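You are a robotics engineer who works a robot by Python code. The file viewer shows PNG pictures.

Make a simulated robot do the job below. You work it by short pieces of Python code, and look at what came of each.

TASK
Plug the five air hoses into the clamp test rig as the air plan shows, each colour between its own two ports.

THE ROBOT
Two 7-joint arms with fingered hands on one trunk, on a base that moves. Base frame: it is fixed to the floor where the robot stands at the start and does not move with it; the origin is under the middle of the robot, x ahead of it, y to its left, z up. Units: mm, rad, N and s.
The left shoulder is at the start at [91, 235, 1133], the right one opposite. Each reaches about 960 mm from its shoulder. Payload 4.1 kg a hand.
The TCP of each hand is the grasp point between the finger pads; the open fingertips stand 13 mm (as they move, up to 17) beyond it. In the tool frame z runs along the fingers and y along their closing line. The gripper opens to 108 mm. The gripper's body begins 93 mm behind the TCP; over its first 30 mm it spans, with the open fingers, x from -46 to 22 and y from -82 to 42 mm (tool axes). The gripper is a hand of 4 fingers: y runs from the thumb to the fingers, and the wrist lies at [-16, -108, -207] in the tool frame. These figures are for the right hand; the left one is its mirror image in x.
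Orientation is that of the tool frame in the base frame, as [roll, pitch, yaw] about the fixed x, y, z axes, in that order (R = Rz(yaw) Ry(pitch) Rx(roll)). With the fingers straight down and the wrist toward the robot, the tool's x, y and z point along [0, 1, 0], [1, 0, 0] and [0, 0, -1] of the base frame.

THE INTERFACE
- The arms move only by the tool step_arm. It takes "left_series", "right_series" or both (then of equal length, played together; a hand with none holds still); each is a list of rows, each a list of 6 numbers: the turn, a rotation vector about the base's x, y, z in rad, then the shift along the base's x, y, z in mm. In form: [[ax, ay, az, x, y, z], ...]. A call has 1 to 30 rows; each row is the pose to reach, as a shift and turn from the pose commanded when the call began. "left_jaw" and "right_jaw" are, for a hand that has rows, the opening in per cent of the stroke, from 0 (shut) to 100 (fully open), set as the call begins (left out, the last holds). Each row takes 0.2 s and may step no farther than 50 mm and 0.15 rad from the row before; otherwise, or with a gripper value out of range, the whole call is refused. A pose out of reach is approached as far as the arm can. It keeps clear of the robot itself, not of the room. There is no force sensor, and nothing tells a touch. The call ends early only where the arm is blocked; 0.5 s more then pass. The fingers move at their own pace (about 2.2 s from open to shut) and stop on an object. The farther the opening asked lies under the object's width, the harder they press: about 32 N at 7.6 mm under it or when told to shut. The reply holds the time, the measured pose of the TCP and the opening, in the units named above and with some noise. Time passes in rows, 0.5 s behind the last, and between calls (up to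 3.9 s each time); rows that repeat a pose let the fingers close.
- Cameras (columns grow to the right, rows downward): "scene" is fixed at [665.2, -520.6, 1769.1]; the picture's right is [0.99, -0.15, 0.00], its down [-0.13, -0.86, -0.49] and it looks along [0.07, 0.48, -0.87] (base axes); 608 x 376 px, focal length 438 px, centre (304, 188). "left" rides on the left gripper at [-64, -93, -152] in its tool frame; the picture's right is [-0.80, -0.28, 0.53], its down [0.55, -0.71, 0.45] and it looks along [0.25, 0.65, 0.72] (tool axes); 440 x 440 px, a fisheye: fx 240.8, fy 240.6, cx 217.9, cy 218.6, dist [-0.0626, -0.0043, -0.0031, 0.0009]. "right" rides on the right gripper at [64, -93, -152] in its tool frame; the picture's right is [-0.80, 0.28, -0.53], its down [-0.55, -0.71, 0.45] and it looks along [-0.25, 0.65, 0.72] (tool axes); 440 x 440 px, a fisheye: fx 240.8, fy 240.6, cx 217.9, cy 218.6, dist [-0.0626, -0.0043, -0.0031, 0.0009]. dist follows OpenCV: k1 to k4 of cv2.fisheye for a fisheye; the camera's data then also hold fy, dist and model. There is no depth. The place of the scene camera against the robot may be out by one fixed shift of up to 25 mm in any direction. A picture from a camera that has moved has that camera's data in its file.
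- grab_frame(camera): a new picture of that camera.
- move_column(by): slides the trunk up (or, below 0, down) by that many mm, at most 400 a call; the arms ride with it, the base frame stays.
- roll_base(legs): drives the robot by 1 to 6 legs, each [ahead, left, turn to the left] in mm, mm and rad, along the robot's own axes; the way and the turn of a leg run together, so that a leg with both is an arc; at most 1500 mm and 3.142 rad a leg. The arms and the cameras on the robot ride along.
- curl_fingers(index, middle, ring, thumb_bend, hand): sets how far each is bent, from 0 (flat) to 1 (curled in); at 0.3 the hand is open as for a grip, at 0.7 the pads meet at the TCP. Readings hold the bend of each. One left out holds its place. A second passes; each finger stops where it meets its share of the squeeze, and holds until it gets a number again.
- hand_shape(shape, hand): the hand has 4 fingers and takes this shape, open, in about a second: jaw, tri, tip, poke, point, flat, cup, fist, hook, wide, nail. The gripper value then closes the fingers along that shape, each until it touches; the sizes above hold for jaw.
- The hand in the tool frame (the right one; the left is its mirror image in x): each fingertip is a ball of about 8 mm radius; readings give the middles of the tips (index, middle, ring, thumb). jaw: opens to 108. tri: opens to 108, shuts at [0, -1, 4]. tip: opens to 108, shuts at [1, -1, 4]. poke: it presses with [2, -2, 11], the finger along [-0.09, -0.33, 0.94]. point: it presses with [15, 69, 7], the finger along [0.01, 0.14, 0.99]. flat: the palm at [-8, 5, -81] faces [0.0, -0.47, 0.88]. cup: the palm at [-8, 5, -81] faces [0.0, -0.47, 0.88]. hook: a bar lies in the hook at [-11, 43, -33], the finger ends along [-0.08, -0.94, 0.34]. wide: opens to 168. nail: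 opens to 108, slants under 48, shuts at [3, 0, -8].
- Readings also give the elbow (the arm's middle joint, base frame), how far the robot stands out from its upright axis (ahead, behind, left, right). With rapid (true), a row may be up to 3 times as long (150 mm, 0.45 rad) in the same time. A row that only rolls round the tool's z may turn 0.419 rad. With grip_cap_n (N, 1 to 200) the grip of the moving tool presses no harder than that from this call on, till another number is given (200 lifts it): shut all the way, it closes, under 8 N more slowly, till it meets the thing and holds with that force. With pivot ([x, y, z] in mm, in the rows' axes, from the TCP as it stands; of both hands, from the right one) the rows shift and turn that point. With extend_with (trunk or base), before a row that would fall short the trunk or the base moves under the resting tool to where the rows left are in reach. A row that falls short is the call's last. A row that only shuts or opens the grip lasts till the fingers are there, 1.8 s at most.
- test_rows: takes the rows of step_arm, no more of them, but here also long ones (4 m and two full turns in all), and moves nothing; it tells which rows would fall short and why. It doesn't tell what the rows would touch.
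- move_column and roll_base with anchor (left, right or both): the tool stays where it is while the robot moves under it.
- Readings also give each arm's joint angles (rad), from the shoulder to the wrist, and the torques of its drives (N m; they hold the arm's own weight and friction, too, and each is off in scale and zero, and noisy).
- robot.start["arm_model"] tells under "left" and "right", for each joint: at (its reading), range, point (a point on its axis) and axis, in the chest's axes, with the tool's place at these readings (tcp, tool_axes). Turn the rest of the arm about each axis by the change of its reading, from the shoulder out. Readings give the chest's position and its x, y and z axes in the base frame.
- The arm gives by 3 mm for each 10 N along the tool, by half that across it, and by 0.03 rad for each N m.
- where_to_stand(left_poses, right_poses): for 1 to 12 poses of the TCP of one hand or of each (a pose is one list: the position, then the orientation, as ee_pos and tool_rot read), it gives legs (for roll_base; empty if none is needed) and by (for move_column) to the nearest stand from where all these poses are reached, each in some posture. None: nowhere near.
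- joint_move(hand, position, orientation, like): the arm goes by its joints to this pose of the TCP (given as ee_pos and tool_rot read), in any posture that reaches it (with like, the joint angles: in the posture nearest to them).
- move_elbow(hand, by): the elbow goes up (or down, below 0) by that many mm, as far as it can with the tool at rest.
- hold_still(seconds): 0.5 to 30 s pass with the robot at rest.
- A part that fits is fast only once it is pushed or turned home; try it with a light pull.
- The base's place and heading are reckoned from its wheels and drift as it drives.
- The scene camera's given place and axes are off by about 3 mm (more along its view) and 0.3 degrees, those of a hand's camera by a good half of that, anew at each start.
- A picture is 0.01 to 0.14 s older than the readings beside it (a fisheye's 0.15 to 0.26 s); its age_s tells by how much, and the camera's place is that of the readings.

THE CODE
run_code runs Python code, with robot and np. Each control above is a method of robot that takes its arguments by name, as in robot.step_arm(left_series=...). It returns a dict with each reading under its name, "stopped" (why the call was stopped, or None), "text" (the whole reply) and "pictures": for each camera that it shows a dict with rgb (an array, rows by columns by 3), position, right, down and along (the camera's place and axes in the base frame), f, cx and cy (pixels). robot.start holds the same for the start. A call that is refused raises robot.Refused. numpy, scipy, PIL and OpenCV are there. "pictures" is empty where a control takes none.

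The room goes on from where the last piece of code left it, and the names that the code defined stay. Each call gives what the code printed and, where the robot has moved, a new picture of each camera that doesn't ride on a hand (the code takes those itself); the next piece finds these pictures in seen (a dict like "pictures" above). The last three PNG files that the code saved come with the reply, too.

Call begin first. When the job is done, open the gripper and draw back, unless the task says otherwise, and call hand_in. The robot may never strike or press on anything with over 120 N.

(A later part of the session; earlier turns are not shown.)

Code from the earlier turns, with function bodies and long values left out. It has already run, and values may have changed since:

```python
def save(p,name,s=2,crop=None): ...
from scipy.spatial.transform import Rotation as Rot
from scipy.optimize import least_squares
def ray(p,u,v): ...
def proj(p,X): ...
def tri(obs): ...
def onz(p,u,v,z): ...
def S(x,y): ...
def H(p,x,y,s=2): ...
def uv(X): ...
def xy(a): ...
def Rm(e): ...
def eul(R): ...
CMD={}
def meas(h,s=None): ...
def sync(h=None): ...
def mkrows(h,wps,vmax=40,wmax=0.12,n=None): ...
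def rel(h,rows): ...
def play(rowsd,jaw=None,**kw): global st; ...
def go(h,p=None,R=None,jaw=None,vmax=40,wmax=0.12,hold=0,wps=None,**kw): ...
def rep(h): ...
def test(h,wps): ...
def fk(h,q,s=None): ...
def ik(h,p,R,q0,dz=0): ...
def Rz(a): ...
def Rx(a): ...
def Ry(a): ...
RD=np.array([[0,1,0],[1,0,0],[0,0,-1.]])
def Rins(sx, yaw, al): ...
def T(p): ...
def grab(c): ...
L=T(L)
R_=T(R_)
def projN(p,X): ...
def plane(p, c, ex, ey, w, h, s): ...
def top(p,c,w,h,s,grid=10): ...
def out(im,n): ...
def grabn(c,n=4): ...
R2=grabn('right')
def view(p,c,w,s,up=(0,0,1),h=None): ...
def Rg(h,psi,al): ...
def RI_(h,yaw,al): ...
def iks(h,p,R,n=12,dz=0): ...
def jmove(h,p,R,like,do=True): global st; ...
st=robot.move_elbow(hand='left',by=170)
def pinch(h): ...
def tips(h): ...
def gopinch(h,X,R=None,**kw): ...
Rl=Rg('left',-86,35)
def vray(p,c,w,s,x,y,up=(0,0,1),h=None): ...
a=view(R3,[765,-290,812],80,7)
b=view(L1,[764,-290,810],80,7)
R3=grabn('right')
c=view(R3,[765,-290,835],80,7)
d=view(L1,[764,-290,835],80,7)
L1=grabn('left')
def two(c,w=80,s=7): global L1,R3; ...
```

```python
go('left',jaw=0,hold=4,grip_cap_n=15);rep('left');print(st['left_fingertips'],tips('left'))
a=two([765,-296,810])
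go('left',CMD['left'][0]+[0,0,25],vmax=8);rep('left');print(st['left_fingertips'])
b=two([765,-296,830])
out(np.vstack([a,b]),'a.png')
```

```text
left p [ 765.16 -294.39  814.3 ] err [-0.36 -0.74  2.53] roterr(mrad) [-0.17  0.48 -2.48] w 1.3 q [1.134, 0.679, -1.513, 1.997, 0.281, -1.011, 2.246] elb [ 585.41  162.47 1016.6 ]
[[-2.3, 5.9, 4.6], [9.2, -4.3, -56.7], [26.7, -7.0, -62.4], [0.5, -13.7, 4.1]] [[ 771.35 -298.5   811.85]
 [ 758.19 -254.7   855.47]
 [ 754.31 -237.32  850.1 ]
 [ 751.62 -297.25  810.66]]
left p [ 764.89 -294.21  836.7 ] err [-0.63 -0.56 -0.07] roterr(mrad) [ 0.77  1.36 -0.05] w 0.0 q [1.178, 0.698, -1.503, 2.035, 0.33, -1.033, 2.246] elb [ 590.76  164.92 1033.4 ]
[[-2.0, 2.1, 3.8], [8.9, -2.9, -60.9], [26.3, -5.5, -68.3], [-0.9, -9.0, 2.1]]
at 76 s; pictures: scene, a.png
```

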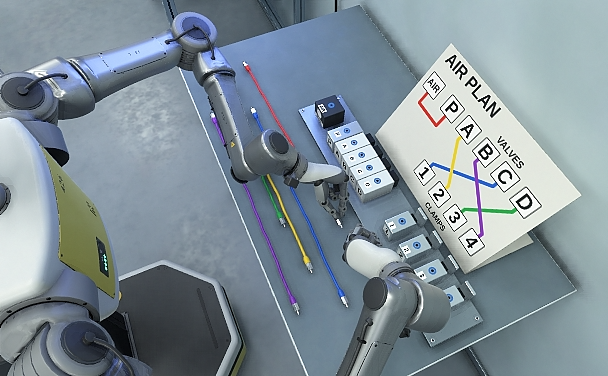

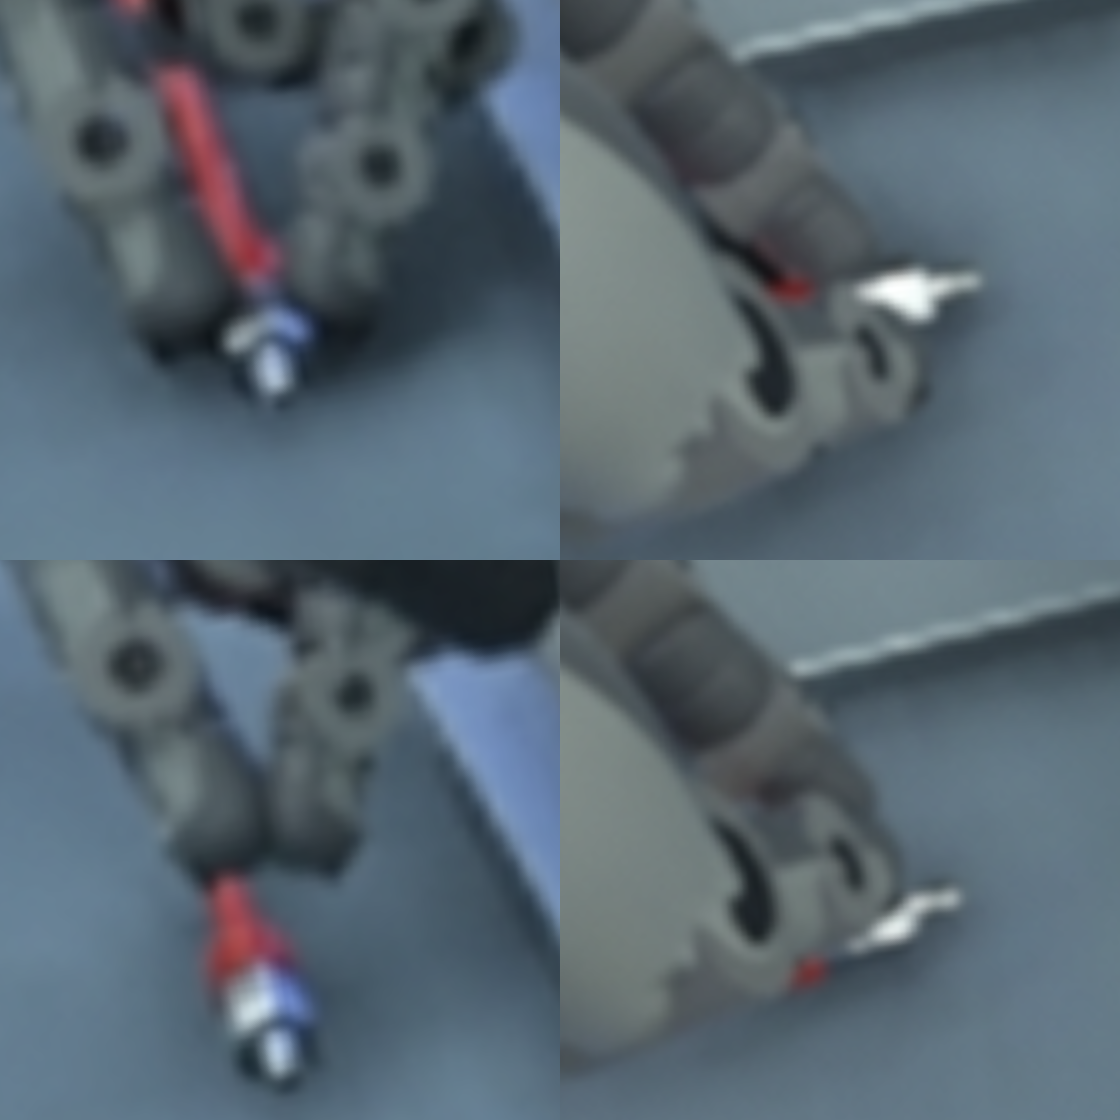

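```python
go('left',jaw=26,hold=5)
st=robot.move_elbow(hand='right',by=120);rep('right')
Ro=RI_('right',20,15)
print(test('right',[([800,-385,895],Ro)]))
go('right',[800,-385,895],Ro);rep('right')
gopinch('left',[765.5,-295.5,812],Rl,vmax=10);rep('left')
gopinch('left',[765.5,-295.5,809],Rl);rep('left');print(tips('left'))
R3=grabn('right');print(R3['position']);out(view(R3,[765,-270,820],140,8,h=100),'a.png');save(R3,'r.png')
```

```text
right p [ 777.17 -400.76  899.7 ] err [ 2.17 -0.76 -0.3 ] roterr(mrad) [ 0.01  2.36 -5.35] w 5.6 q [0.88, 1.148, -0.773, 1.861, 2.206, -0.979, -2.068] elb [ 456.21 -766.29 1062.3 ]
every row is in reach
right fingertips at the last pose, as now bent (base frame): [[870.0, -146.0, 893.0], [838.0, -188.0, 917.0], [837.0, -193.0, 937.0], [884.0, -165.0, 894.0]]
right p [ 801.43 -385.49  894.1 ] err [ 1.43 -0.49 -0.9 ] roterr(mrad) [-5.39  6.53  2.78] w 5.6 q [0.606, 1.157, -0.899, 2.149, 1.121, -0.141, -1.368] elb [ 399.62 -782.87 1004.7 ]
left p [ 762.88 -293.24  815.4 ] err [-2.76  0.06 -0.07] roterr(mrad) [-0.17  0.47 -1.48] w 26.4 q [1.134, 0.681, -1.51, 2.002, 0.283, -1.014, 2.243] elb [ 582.37  163.1  1018.3 ]
left p [ 764.54 -294.01  814.1 ] err [-1.11 -0.71  1.63] roterr(mrad) [ 0.77  1.36 -1.05] w 26.4 q [1.131, 0.679, -1.51, 1.998, 0.279, -1.012, 2.243] elb [ 583.8   163.02 1016.8 ]
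[[ 786.77 -295.25  810.64]
 [ 758.03 -257.04  850.24]
 [ 753.81 -238.1   848.18]
 [ 742.18 -296.92  811.3 ]]
[ 679.29 -528.04  872.  ]
at 82 s; pictures: scene, a.png, r.png
```

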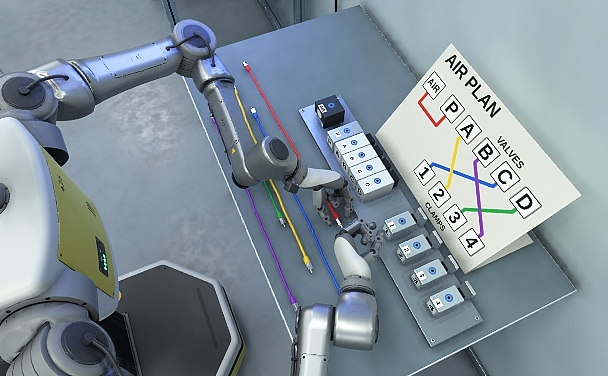

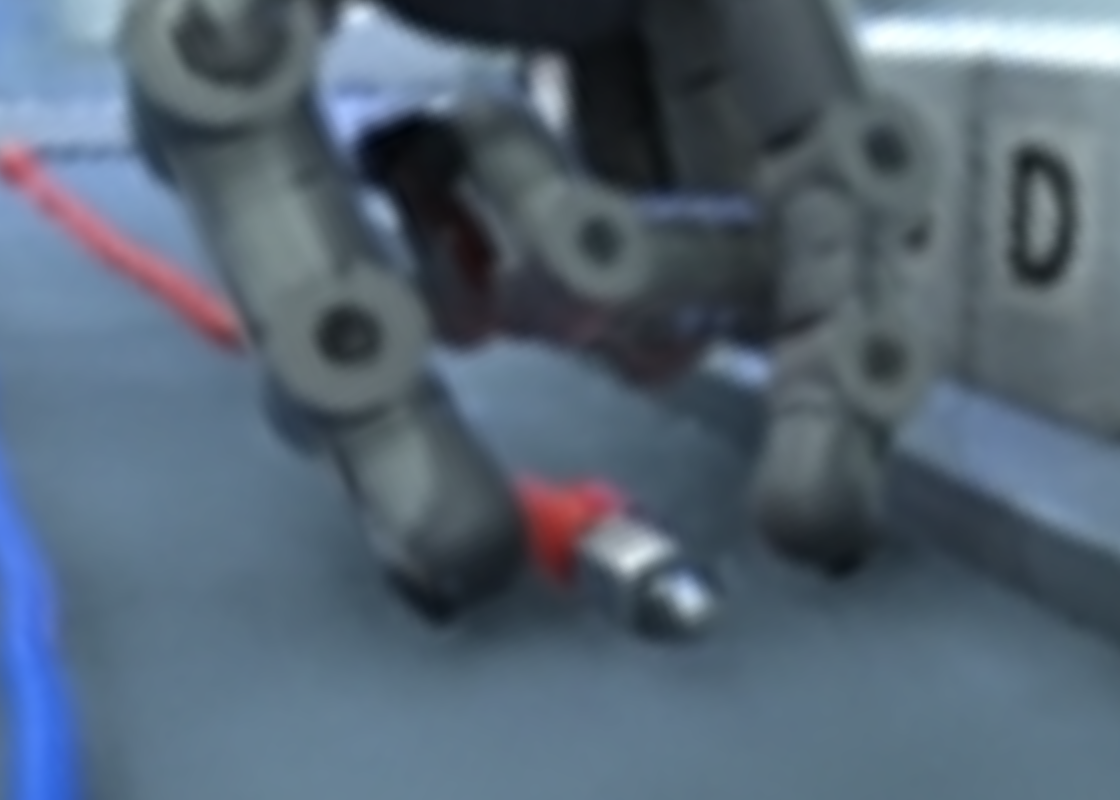

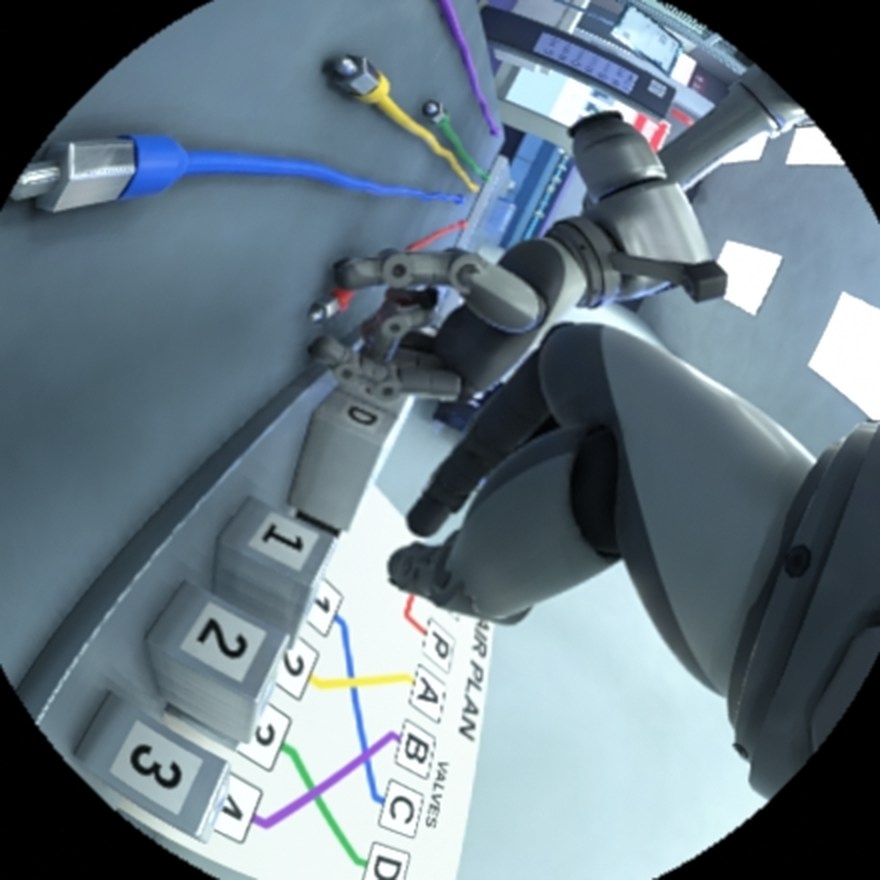

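```python
go('left',CMD['left'][0]+[-10,0,60],vmax=20)
Rl=Rg('left',-88,0)
go('left',[750,-297,880],Rl)
st=robot.hand_shape(shape='nail',hand='left')
go('left',jaw=25,hold=6,grip_cap_n=15);rep('left');print(st['left_fingertips'])
gopinch('left',[765,-297,835],Rl,vmax=15);rep('left');print(tips('left'))
R3=grabn('right');out(view(R3,[765,-290,835],140,8,h=100),'a.png');save(R3,'r.png')
```

```text
left p [ 748.12 -298.58  880.8 ] err [-1.88 -1.58  0.8 ] roterr(mrad) [1.75 6.66 4.78] w 25.8 q [1.595, 0.506, -1.604, 1.995, 0.895, -1.473, 1.993] elb [ 633.57   48.76 1164.5 ]
[[-2.2, 20.8, -7.1], [9.9, -4.0, -51.0], [26.8, -6.9, -60.3], [0.1, -22.0, -8.2]]
left p [ 764.91 -295.67  828.4 ] err [-0.66  0.26  1.05] roterr(mrad) [2.9  2.71 6.77] w 25.8 q [1.508, 0.468, -1.67, 1.906, 0.784, -1.408, 1.988] elb [ 634.65   47.42 1127.4 ]
[[ 785.8  -297.02  835.44]
 [ 760.64 -286.09  879.44]
 [ 757.06 -269.35  888.8 ]
 [ 742.94 -296.51  836.66]]
at 90 s; pictures: scene, a.png, r.png
```

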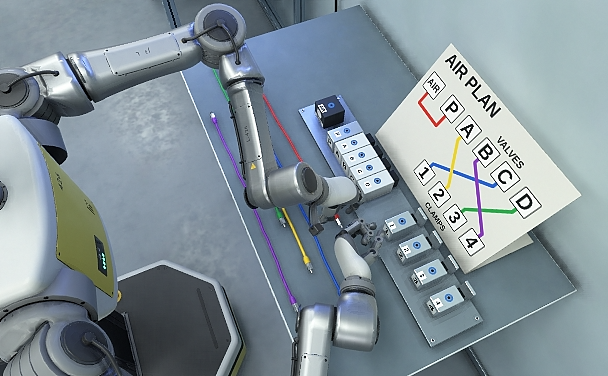

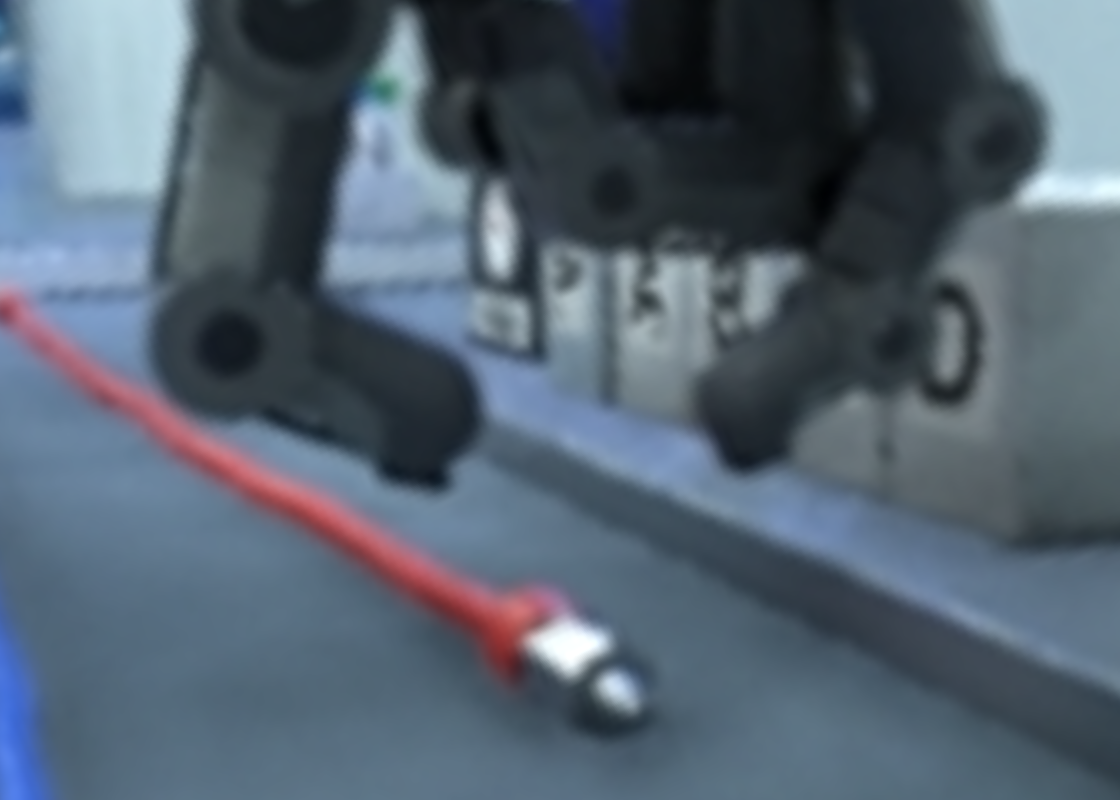

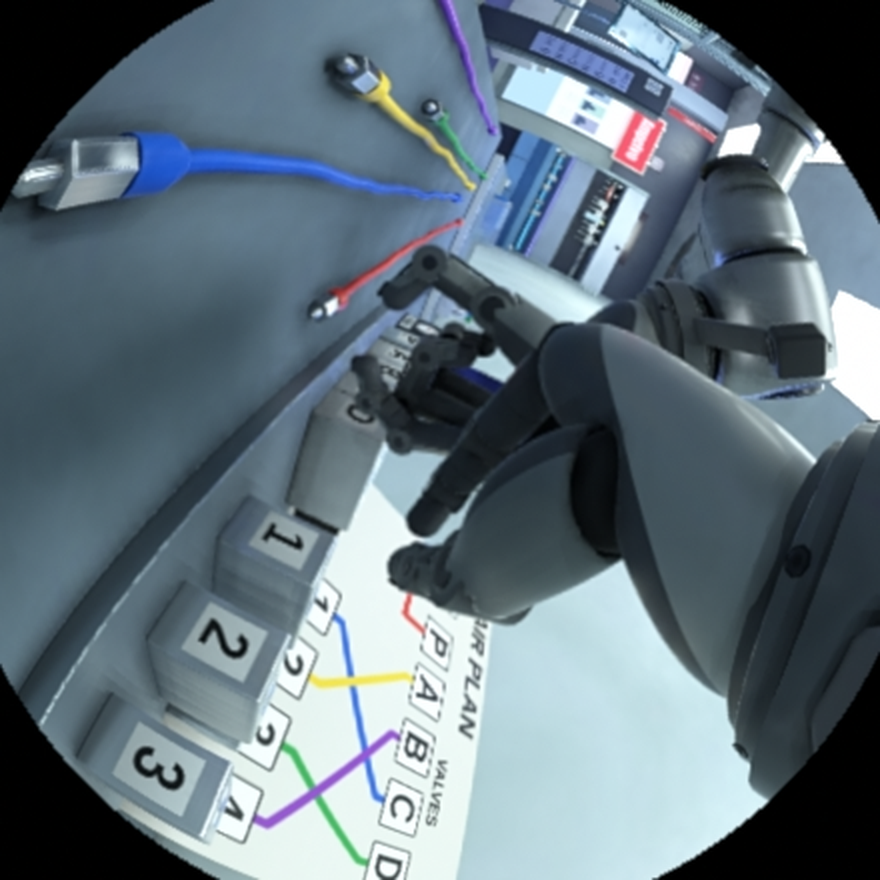

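```python
go('left',jaw=21,hold=3)
def touch(h,X,R,z0=814,z1=803,dz=1.5,thr=2.2):
    gopinch(h,[X[0],X[1],z0+6],R,vmax=10)
    base=None
    for z in np.arange(z0,z1,-dz):
        gopinch(h,[X[0],X[1],z],R); p,_=meas(h); e=p-CMD[h][0]; tq=np.array(st[h+'_joint torques'])
        print(z,e,tips(h)[[0,3],2],tq)
        if base is None: base=e[2]
        if e[2]-base>thr: break
touch('left',[765.5,-297.5],Rl)
out(two([765,-296,812]),'a.png')
```

```text
814.0 [-1.63 -0.64 -0.05] [813.23 814.67] [16.49  3.97 15.66  1.95 -1.17 -0.22  0.19]
812.5 [-1.81 -1.31  1.25] [813.07 814.43] [16.61  5.07 16.06  2.05 -1.13 -0.17  0.13]
811.0 [-0.89 -1.36  0.95] [811.23 812.67] [17.09  3.52 16.35  1.42 -1.15 -0.16  0.3 ]
809.5 [-1.5  -1.3   0.85] [809.67 811.03] [17.01  4.18 16.03  1.75 -1.18 -0.15  0.12]
808.0 [-0.96 -1.97  0.55] [807.87 809.23] [17.02  3.67 15.57  1.4  -0.96 -0.17  0.16]
806.5 [-1.19 -1.69  1.65] [808.71 808.79] [15.78  3.68 13.81  1.98 -0.65 -0.18  0.22]
805.0 [-0.81  0.64  2.95] [807.95 808.45] [14.42  2.6  13.76  2.   -0.47  0.26  0.1 ]
at 96 s; pictures: scene, a.png
```

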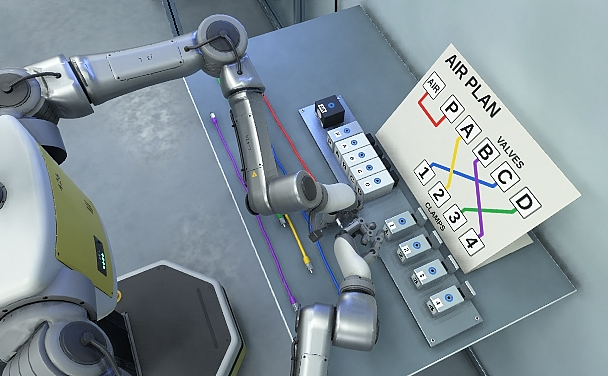

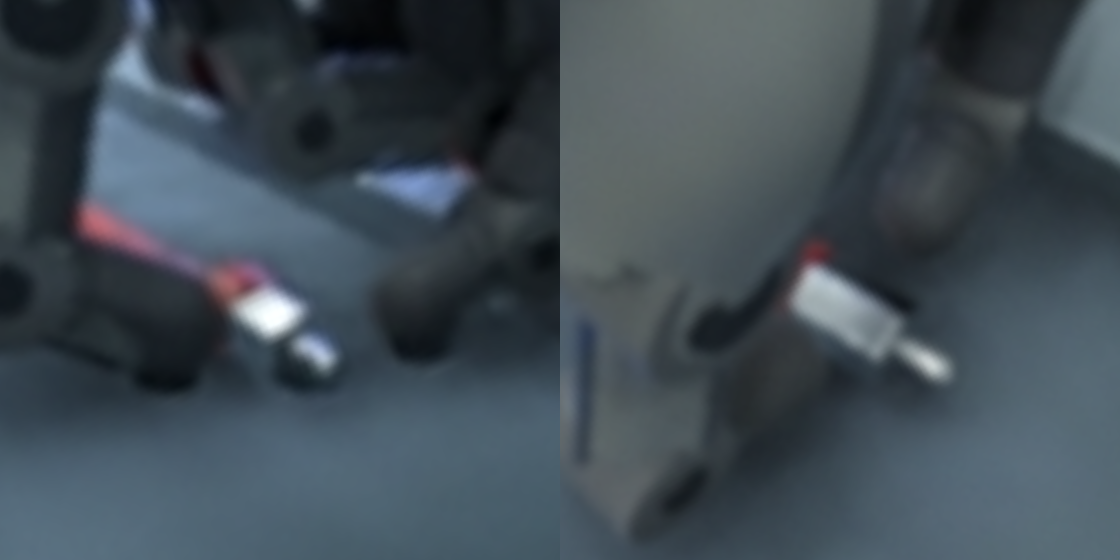

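```python
go('left',CMD['left'][0]+[0,0,1],jaw=0,hold=6,grip_cap_n=8);rep('left');print(st['left_fingertips'],tips('left'))
a=two([765,-296,810])
go('left',CMD['left'][0]+[0,0,25],vmax=8);rep('left');print(st['left_fingertips'])
b=two([765,-296,830])
out(np.vstack([a,b]),'a.png')
```

```text
left p [ 764.98 -296.52  799.5 ] err [-0.8   0.32  1.65] roterr(mrad) [-2.9  -2.7   5.77] w 9.0 q [1.461, 0.442, -1.695, 1.866, 0.728, -1.393, 1.997] elb [ 631.88   41.55 1106.1 ]
[[-2.3, 12.0, -7.9], [8.0, -3.6, -57.2], [27.3, -6.6, -64.4], [-2.0, -10.5, -9.2]] [[ 777.04 -298.3   807.44]
 [ 760.9  -288.5   856.67]
 [ 757.1  -269.32  863.8 ]
 [ 754.55 -298.92  808.68]]
left p [ 764.88 -297.63  823.3 ] err [-0.9  -0.79  0.45] roterr(mrad) [-0.94 -1.63  5.77] w 6.2 q [1.491, 0.457, -1.676, 1.89, 0.766, -1.407, 1.99] elb [ 632.91   45.62 1125.9 ]
[[-3.2, 11.5, -7.6], [9.0, -3.7, -63.4], [27.4, -3.5, -69.6], [-2.0, -10.3, -9.2]]
at 99 s; pictures: scene, a.png
```

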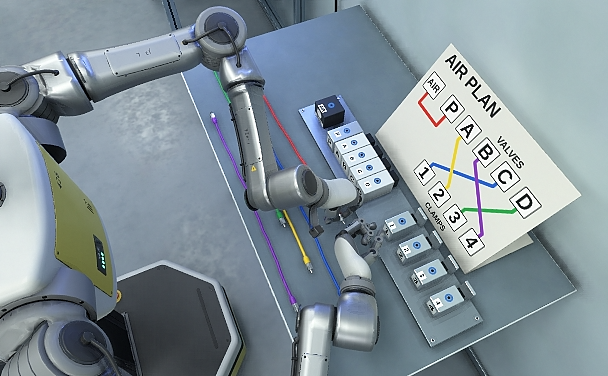

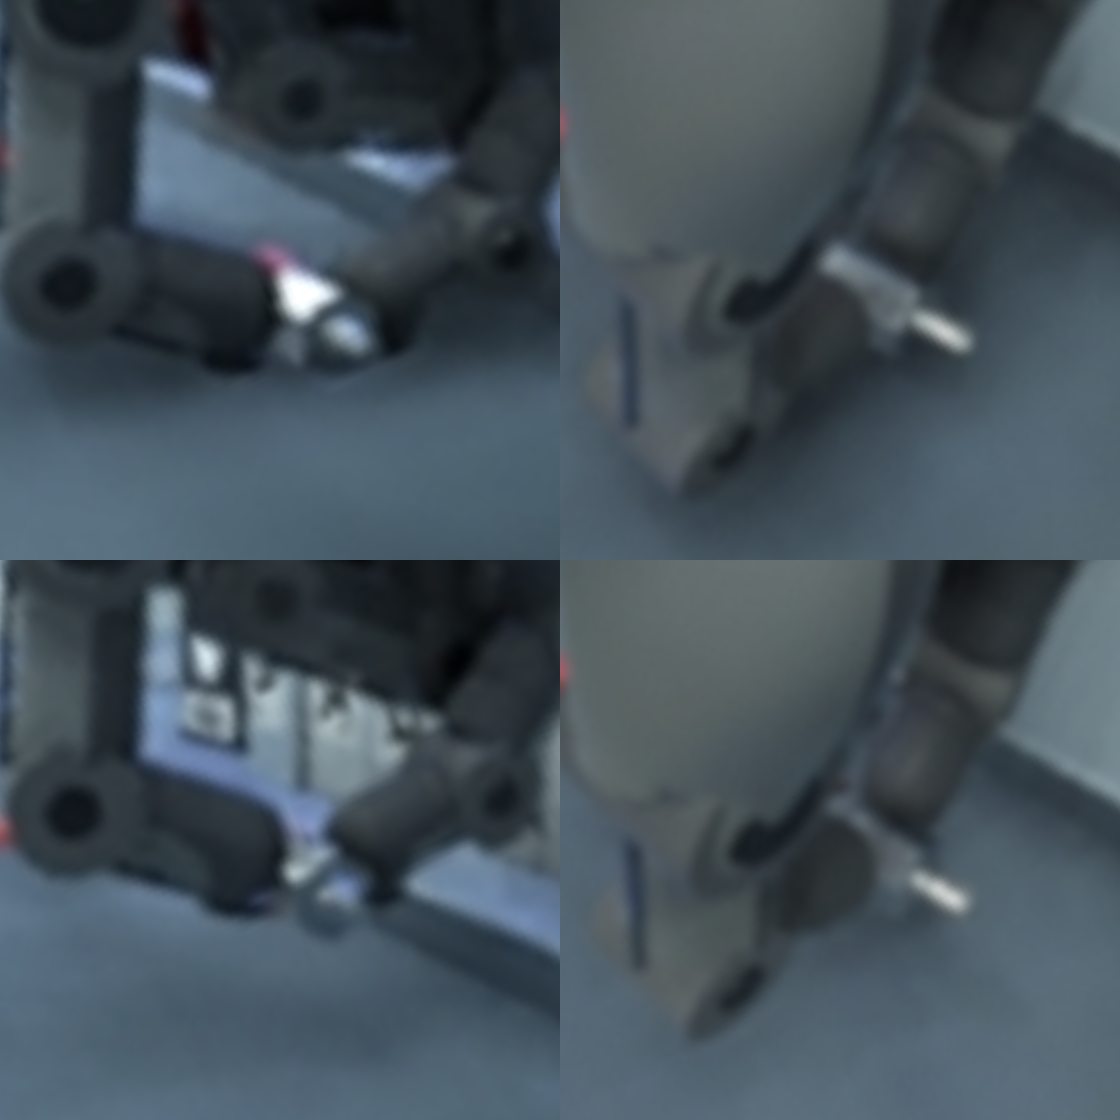

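```python
go('left',[740,-290,900],vmax=12);rep('left');print(st['left_fingertips'])
go('right',[800,-400,960],RI_('right',20,5));rep('right')
a=two(tips('left')[[0,3]].mean(0)-[0,0,5]);out(a,'a.png');save(R3,'r.png');save(L1,'l.png')
```

```text
left p [ 737.42 -290.74  901.1 ] err [-2.58 -0.74  1.1 ] roterr(mrad) [-0.94 -1.63  5.77] w 5.6 q [1.6, 0.536, -1.574, 2.053, 0.906, -1.51, 1.998] elb [ 630.62   57.57 1172.4 ]
[[-3.2, 11.5, -7.6], [9.0, -3.7, -63.4], [27.0, -3.6, -72.1], [-2.0, -10.3, -9.2]]
right p [ 799.42 -402.47  959.8 ] err [-0.58 -2.47 -0.2 ] roterr(mrad) [ 2.74 -0.6   0.49] w 5.6 q [0.581, 1.227, -0.84, 2.192, 1.175, 0.0, -1.48] elb [ 382.93 -797.02 1026.5 ]
at 103 s; pictures: scene, a.png, r.png, l.png
```

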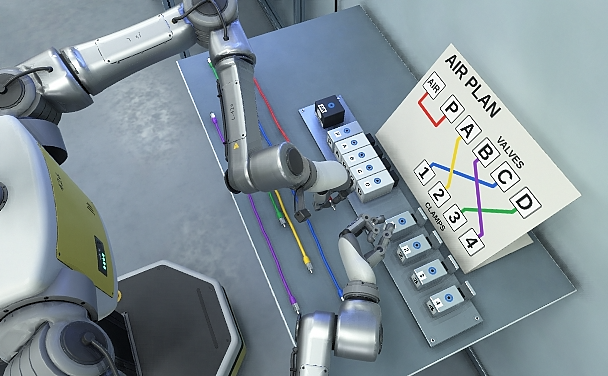

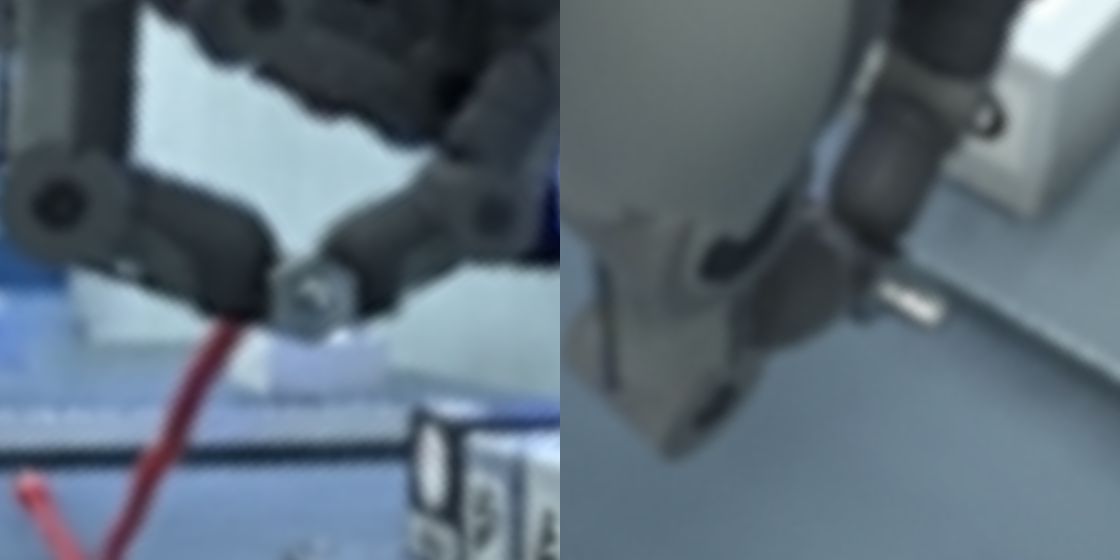

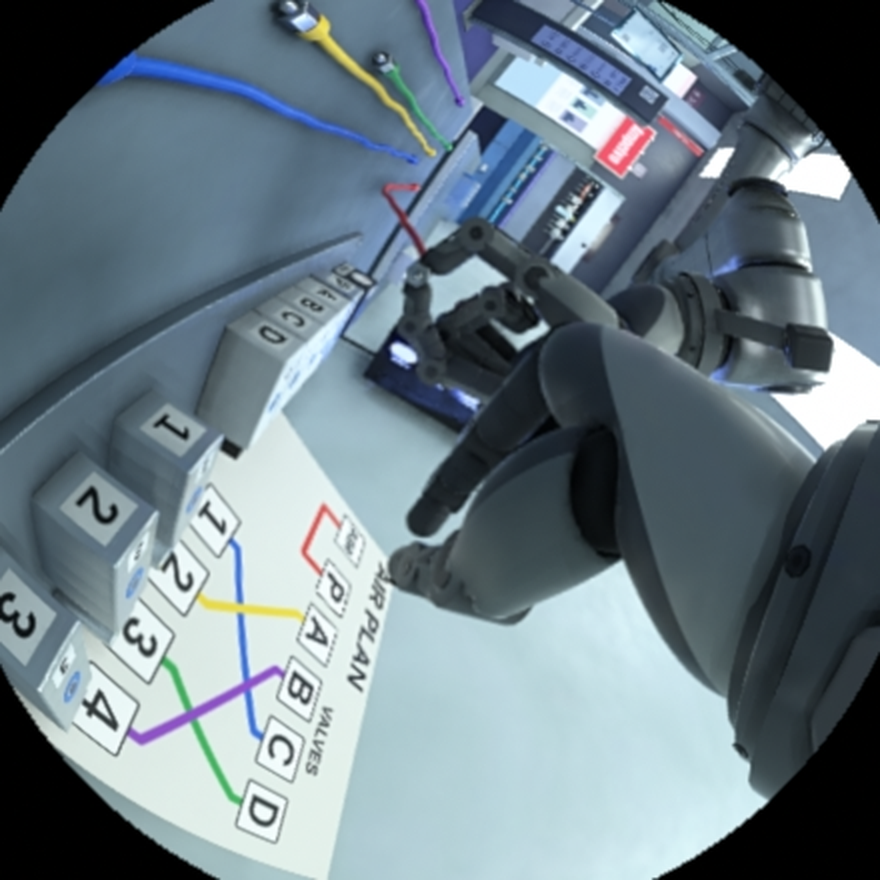

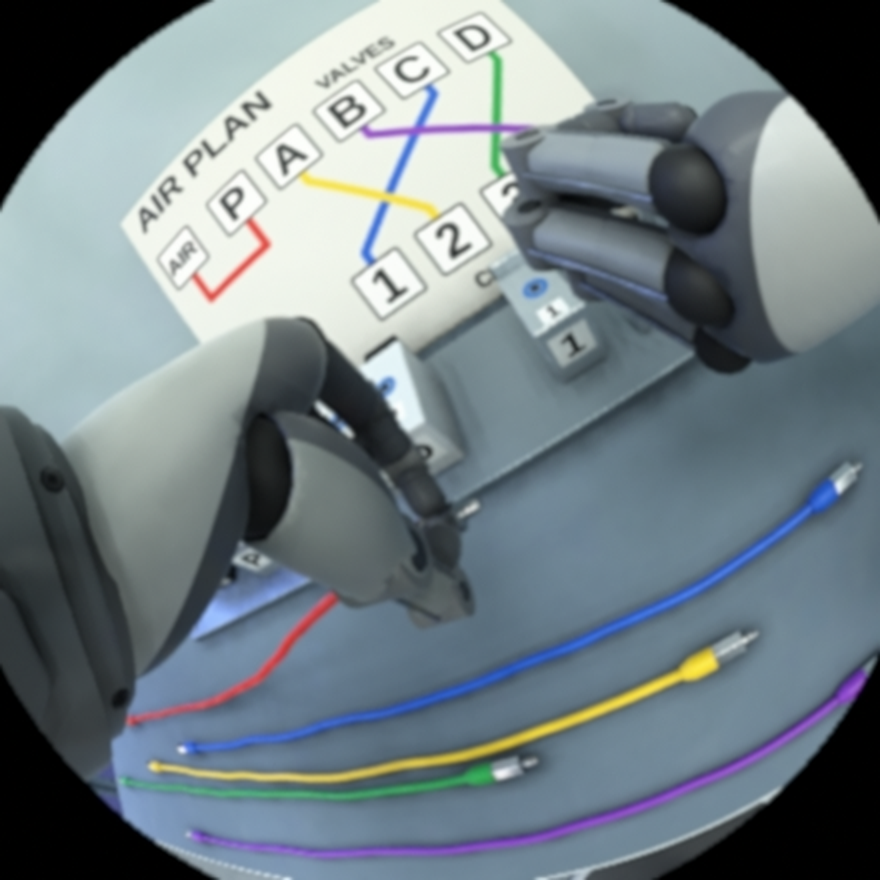

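```python
go('right',[760,-470,990],RI_('right',20,30));rep('right')
gopinch('left',[742,-296,825],Rl,vmax=15)
gopinch('left',[742,-296,811],Rl,vmax=6)
go('left',jaw=25,hold=5);rep('left')
go('left',CMD['left'][0]+[0,0,30],vmax=10)
go('left',[700,-120,960],Rg('left',-90,35),vmax=30);rep('left')
st=robot.hand_shape(shape='tip',hand='left');go('left',jaw=30,hold=5)
st=robot.hand_shape(shape='nail',hand='right');go('right',jaw=22,hold=5,grip_cap_n=8)
print(test('right',[([742,-330,900],RD),([742,-300,800],RD)]))
```

```text
right p [ 759.56 -468.73  991.7 ] err [-0.44  1.27  1.7 ] roterr(mrad) [ 1.02 -0.48 -3.62] w 5.6 q [1.73, 1.587, -2.154, 2.192, 0.679, 0.288, -0.478] elb [ 376.49 -796.69 1258.  ]
left p [ 741.07 -293.31  803.8 ] err [-0.24  0.11  1.2 ] roterr(mrad) [ 0.02 -0.59  4.77] w 27.3 q [1.464, 0.454, -1.705, 1.948, 0.723, -1.436, 2.051] elb [ 632.38   48.57 1112.2 ]
left p [ 698.22 -119.64  960.7 ] err [-1.78  0.36  0.7 ] roterr(mrad) [5.86 1.33 5.77] w 27.4 q [1.246, 1.325, -1.438, 2.475, 0.567, -0.833, 2.082] elb [ 468.89  327.92 1163.8 ]
every row is in reach
right fingertips at the last pose, as now bent (base frame): [[814.0, -84.0, 807.0], [794.0, -101.0, 851.0], [795.0, -119.0, 859.0], [776.0, -96.0, 809.0]]
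at 121 s; pictures: scene
```

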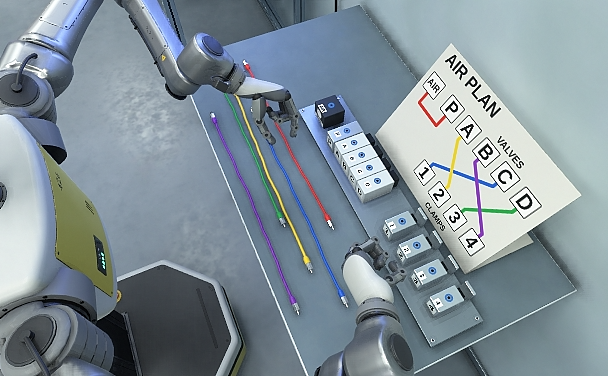

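```python
go('right',[742,-350,880],RD);rep('right')
go('left',[740,-180,900],Rg('left',-90,35));rep('left')
R3=grabn('right');L1=grabn('left')
out(np.vstack([top(R3,[742,-290,805.5],120,70,7),top(L1,[742,-290,805.5],120,70,7)]),'a.png')
```

```text
right p [ 742.92 -349.86  880.8 ] err [0.92 0.14 0.8 ] roterr(mrad) [-3.    0.59 -1.32] w 23.8 q [0.764, 0.637, -0.778, 2.236, 0.489, -1.833, 1.173] elb [ 505.57 -634.69  923.2 ]
left p [ 739.01 -180.25  900.  ] err [-0.99 -0.25  0.  ] roterr(mrad) [6.85 3.79 3.06] w 30.7 q [1.173, 1.063, -1.449, 2.281, 0.45, -0.89, 2.105] elb [ 530.99  273.45 1102.2 ]
at 126 s; pictures: scene, a.png
```

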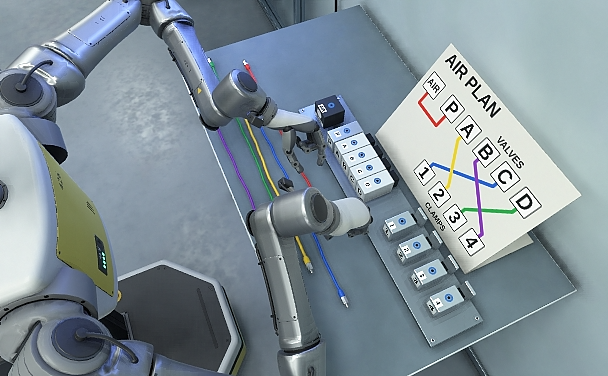

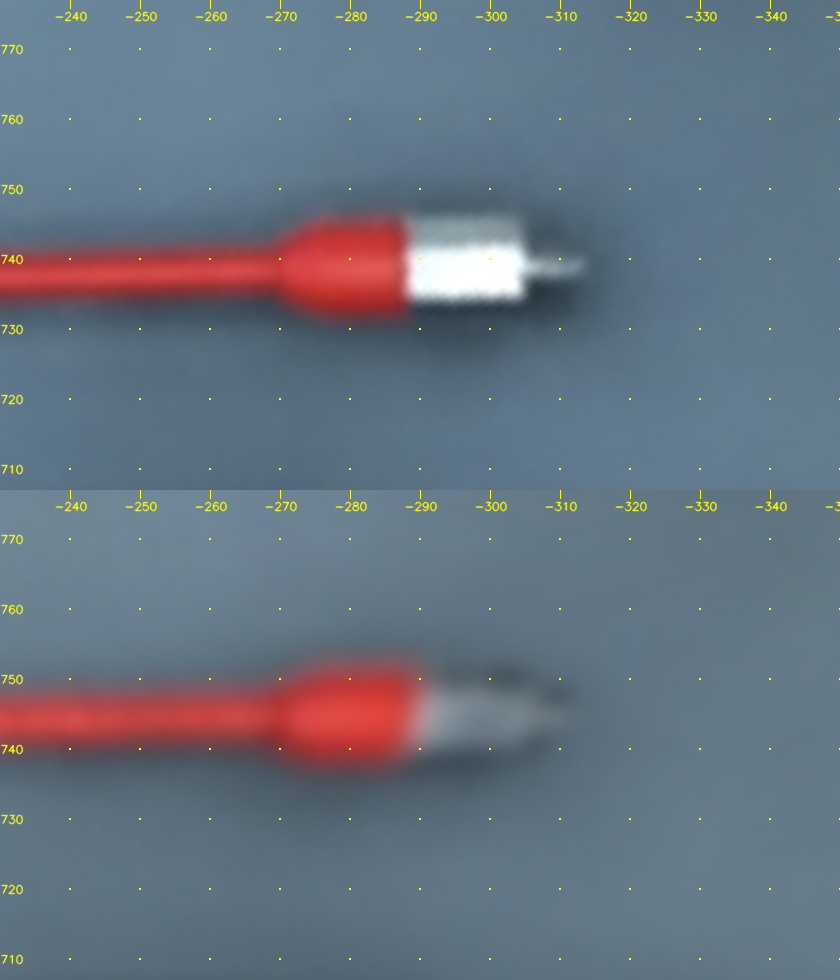

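```python
PORT={'AIR':[874,-18,862.5],'P':[874,-104,862.5],'A':[874,-144,862.5],'B':[874,-184,862.5],'C':[874,-223,862.5],'D':[874,-263,862.5],'1':[873,-377,862.5],'2':[873,-440,862.5],'3':[873,-503,862.5],'4':[873,-566,862.5]}
PORT={k:np.array(v,float) for k,v in PORT.items()}
from scipy import ndimage as ndi
def ring(p,X,w=40,s=5):
    X=np.array(X,float); px=proj(p,X)
    d=X-p['position']; dist=np.linalg.norm(d)
    if d@p['along']<0 or np.hypot(px[0]-218,px[1]-218)>235 or min(px)<12 or max(px)>428 or -d[2]/dist<0.2: return None
    im=plane(p,X,[0,-1,0],[-1,0,0],w,w,s).astype(float)
    b=(im[...,2]-im[...,0])/(im[...,2]+im[...,0]+20)
    hi=np.percentile(b,95); lo=np.median(b)
    if hi-lo<0.1: return None
    m=ndi.binary_fill_holes(ndi.binary_closing(b>(hi+lo)/2,iterations=3)); lab,n=ndi.label(m)
    if n==0: return None
    k=1+np.argmax(ndi.sum(m,lab,range(1,n+1))); m=lab==k; ys,xs=np.nonzero(m); area=len(xs)/s/s
    ev=np.sqrt(np.linalg.eigvalsh(np.cov(xs,ys)))*4/s
    if ev[0]<14.5 or ev[1]>22 or m[0].any() or m[-1].any() or m[:,0].any() or m[:,-1].any(): return None
    c=X+np.array([-(ys.mean()/s-w/2),-(xs.mean()/s-w/2),0]); return c,ev
CAL=[('left',L),('right',R_),('right',R2)]
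def snap(h):
    p=grabn(h,2); CAL.append((h,p)); return sum(ring(p,X) is not None for X in PORT.values())
go('left',[700,-50,1050],Rg('left',-90,35))
st=robot.move_elbow(hand='right',by=150)
for p,R in [([800,-420,930],RD),([820,-330,920],Rg('right',90,35)),([830,-500,930],Rg('right',70,20)),([850,-380,930],RI_('right',30,50)),([860,-300,930],RI_('right',0,45)),([860,-440,930],RI_('right',0,45)),([850,-480,940],RI_('right',40,40)),([760,-520,1050],Rg('right',90,35))]:
    t=test('right',[(p,R)])
    if not t.startswith('every'): print(t); continue
    if not go('right',p,R,hold=1): break
    rep('right');print(snap('right'))
```

```text
right p [ 799.81 -422.4   929.8 ] err [-0.19 -2.4  -0.2 ] roterr(mrad) [-3.    0.59  0.68] w 23.8 q [1.187, 1.098, -1.18, 2.152, 0.855, -1.349, 1.363] elb [ 510.45 -731.62 1120.7 ]
6
right p [ 819.9  -331.26  919.3 ] err [-0.1  -1.26 -0.7 ] roterr(mrad) [-0.86  1.31 -3.41] w 23.8 q [0.962, 1.021, -1.007, 2.061, 0.841, -0.885, 1.55] elb [ 496.63 -733.91 1044.6 ]
5
right p [ 829.76 -499.61  929.6 ] err [-0.24  0.39 -0.4 ] roterr(mrad) [0.15 3.54 0.97] w 23.8 q [0.97, 1.25, -1.007, 2.084, 0.831, -1.126, 1.635] elb [ 446.41 -780.69 1100.8 ]
4
right p [ 849.35 -381.45  930.3 ] err [-0.65 -1.45  0.3 ] roterr(mrad) [-1.94 -2.13  4.16] w 23.8 q [1.82, 1.04, -2.323, 1.618, 0.361, 0.639, 0.176] elb [ 534.83 -671.76 1272.3 ]
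4
right p [ 860.49 -299.76  929.1 ] err [ 0.49  0.24 -0.9 ] roterr(mrad) [ 1.13 -0.6  -0.81] w 23.8 q [1.532, 1.019, -1.794, 1.941, 0.377, -0.325, 0.349] elb [ 546.18 -681.34 1193.  ]
7
right p [ 859.53 -440.93  931.3 ] err [-0.47 -0.93  1.3 ] roterr(mrad) [ 0.42 -0.6  -0.51] w 23.8 q [1.55, 1.283, -1.925, 1.922, 0.403, -0.038, 0.218] elb [ 477.51 -748.22 1221.9 ]
7
right p [ 851.26 -478.6   939.6 ] err [ 1.26  1.4  -0.4 ] roterr(mrad) [ 4.06 -2.26 -1.08] w 23.8 q [1.621, 1.19, -2.169, 1.405, 0.209, 0.988, -0.012] elb [ 498.48 -729.13 1228.5 ]
5
right p [ 760.11 -520.25 1048.3 ] err [ 0.11 -0.25 -1.7 ] roterr(mrad) [3.13 0.49 2.02] w 23.8 q [2.244, 1.55, -2.588, 1.881, -0.311, 0.295, 2.958] elb [ 355.97 -775.64 1326.  ]
7
at 149 s; pictures: scene
```

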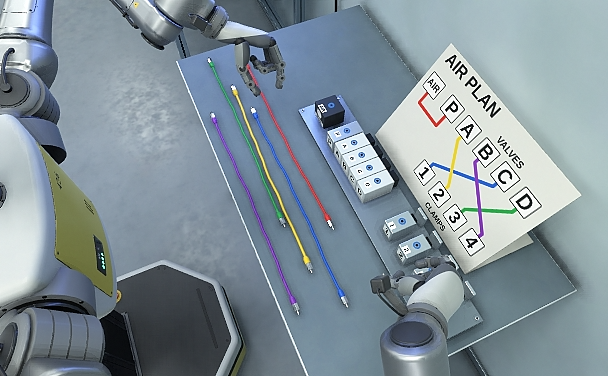

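```python
st=robot.move_elbow(hand='right',by=-180);rep('right')
go('right',[700,-580,1050],Rg('right',90,20));rep('right')
for p,R in [([800,0,930],RD),([820,-130,920],Rg('left',-90,35)),([830,-280,930],Rg('left',-70,20)),([850,-150,930],RI_('left',-30,50)),([860,-220,930],RI_('left',0,45)),([860,-80,930],RI_('left',0,45)),([850,-40,940],RI_('left',-40,40)),([740,-80,1000],Rg('left',-90,35))]:
    t=test('left',[(p,R)])
    if not t.startswith('every'): print(t); continue
    if not go('left',p,R,hold=1): break
    rep('left');print(snap('left'))
OBS=[]
for i,(h,p) in enumerate(CAL):
    for k,X in PORT.items():
        r=ring(p,X)
        if r is not None: OBS.append((i,k,proj(p,r[0])))
print(len(OBS))
def corr(p,c):
    A=np.c_[p['right'],p['down'],p['along']]; q=dict(p); q['position']=p['position']+A@c[:3]; B=A@Rot.from_rotvec(c[3:6]/1000).as_matrix()
    q['right'],q['down'],q['along']=B.T; return q
KS=list(PORT)
def resid(x,pr=True):
    cc={'left':x[:6],'right':x[6:12]}; P=x[12:42].reshape(10,3); ps=[corr(p,cc[h]) for h,p in CAL]
    r=np.concatenate([proj(ps[i],P[KS.index(k)])-px for i,k,px in OBS])
    return np.r_[r,x[:3]/3*.4,x[6:9]/3*.4,x[3:6]/5*.4,x[9:12]/5*.4] if pr else r
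x0=np.r_[np.zeros(12),np.array([PORT[k] for k in KS]).ravel()]
sol=least_squares(resid,x0,loss='soft_l1',f_scale=0.5); x=sol.x
print(x[:6],x[6:12]);print(x[12:].reshape(10,3)); r=resid(x,False).reshape(-1,2); print('rms',np.sqrt((r**2).mean()))
for i,(h,p) in enumerate(CAL):
    m=np.array([o[0]==i for o in OBS]); print(i,h,m.sum(),r[m].mean(0),r[m].std(0))
```

```text
right p [ 760.55 -520.17 1048.3 ] err [ 0.55 -0.17 -1.7 ] roterr(mrad) [3.13 0.49 5.02] w 23.8 q [2.244, 1.548, -2.588, 1.88, -0.307, 0.298, 2.955] elb [ 356.93 -774.04 1322.2 ]
right p [ 756.96 -527.89 1047.  ] err [56.96 52.11 -3.  ] roterr(mrad) [242.98  -4.88  12.15] w 23.8 q [2.244, 1.571, -2.578, 1.874, -0.384, 0.316, 2.995] elb [ 352.94 -775.32 1322.4 ]
left p [798.48   0.53 932.3 ] err [-1.52  0.53  2.3 ] roterr(mrad) [2.99 2.6  6.68] w 30.7 q [1.487, 1.251, -1.611, 2.189, 0.874, -1.103, 1.525] elb [ 503.82  296.34 1212.9 ]
6
left p [ 819.39 -129.9   919.5 ] err [-0.61  0.1  -0.5 ] roterr(mrad) [2.85 5.41 0.9 ] w 30.7 q [1.236, 1.127, -1.412, 2.077, 0.717, -0.684, 1.859] elb [ 521.35  284.73 1129.2 ]
3
left p [ 827.7  -279.15  929.9 ] err [-2.3   0.85 -0.1 ] roterr(mrad) [1.1  3.   4.73] w 30.7 q [1.491, 0.613, -1.47, 1.911, 0.778, -1.395, 2.224] elb [ 624.24   98.56 1147.1 ]
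4
left p [ 847.91 -149.43  930.2 ] err [-2.09  0.57  0.2 ] roterr(mrad) [-2.55 -5.31 -1.54] w 30.7 q [1.621, 1.011, -1.944, 1.593, -0.096, 0.499, 0.618] elb [ 562.67  223.04 1215.  ]
6
left p [ 858.88 -220.24  930.7 ] err [-1.12 -0.24  0.7 ] roterr(mrad) [-3.24 -1.61 -0.78] w 30.7 q [1.765, 0.841, -2.068, 1.831, -0.047, -0.305, 1.007] elb [ 593.13  157.   1248.  ]
7
left p [858.53 -80.04 930.1 ] err [-1.47 -0.04  0.1 ] roterr(mrad) [-3.26  2.39  0.23] w 30.7 q [1.627, 1.164, -1.998, 1.871, -0.162, -0.101, 0.883] elb [ 527.61  267.64 1230.4 ]
6
left p [846.74 -40.25 939.6 ] err [-3.26 -0.25 -0.4 ] roterr(mrad) [-4.89 -0.28  7.32] w 30.7 q [1.342, 1.197, -1.649, 1.48, -0.199, 0.833, 0.346] elb [ 510.49  298.33 1163.2 ]
4
left p [739.2  -79.64 999.5 ] err [-0.8   0.36 -0.5 ] roterr(mrad) [-0.14  0.49  4.34] w 30.7 q [1.506, 1.438, -1.632, 2.368, 0.764, -0.616, 1.97] elb [ 443.83  333.   1226.8 ]
7
109
[-1.25  1.85 -2.24  4.04  6.77 -3.79] [ 2.89 -2.28  1.21 -5.8  -0.91  5.69]
[[ 881.34  -15.18  863.81]
 [ 878.69 -103.85  863.96]
 [ 878.25 -143.65  863.63]
 [ 878.16 -183.97  863.31]
 [ 877.45 -224.03  863.48]
 [ 876.68 -263.89  863.46]
 [ 875.86 -379.11  862.87]
 [ 875.25 -442.16  862.76]
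 [ 874.66 -505.46  863.18]
 [ 873.91 -568.21  863.35]]
rms 1.1322048914476217
0 left 6 [0.01 0.  ] [0.09 0.2 ]
1 right 9 [ 0.37 -0.16] [0.27 0.07]
2 right 6 [0.53 0.26] [0.23 0.15]
3 right 6 [-1.03 -0.07] [0.18 0.05]
4 right 5 [1.5  0.22] [0.21 0.22]
5 right 4 [-1.04 -0.51] [0.28 0.34]
6 right 4 [-0.1  -0.53] [0.27 1.07]
7 right 7 [0.1  1.32] [0.33 0.31]
8 right 7 [ 0.18 -0.4 ] [0.17 0.31]
9 right 5 [-0.12 -0.34] [0.28 0.37]
10 right 7 [-0.92 -0.18] [0.54 2.85]
11 left 6 [-0.37 -0.59] [0.16 0.79]
12 left 3 [-4.55  2.34] [0.34 0.61]
13 left 4 [0.64 0.39] [0.27 0.1 ]
14 left 6 [-0.69 -2.15] [0.92 2.05]
15 left 7 [0.09 0.26] [0.16 0.13]
16 left 6 [0.93 0.12] [0.41 0.29]
17 left 4 [-0.32  0.17] [0.17 0.43]
18 left 7 [ 0.19 -0.32] [0.19 0.17]
at 170 s; pictures: scene
```

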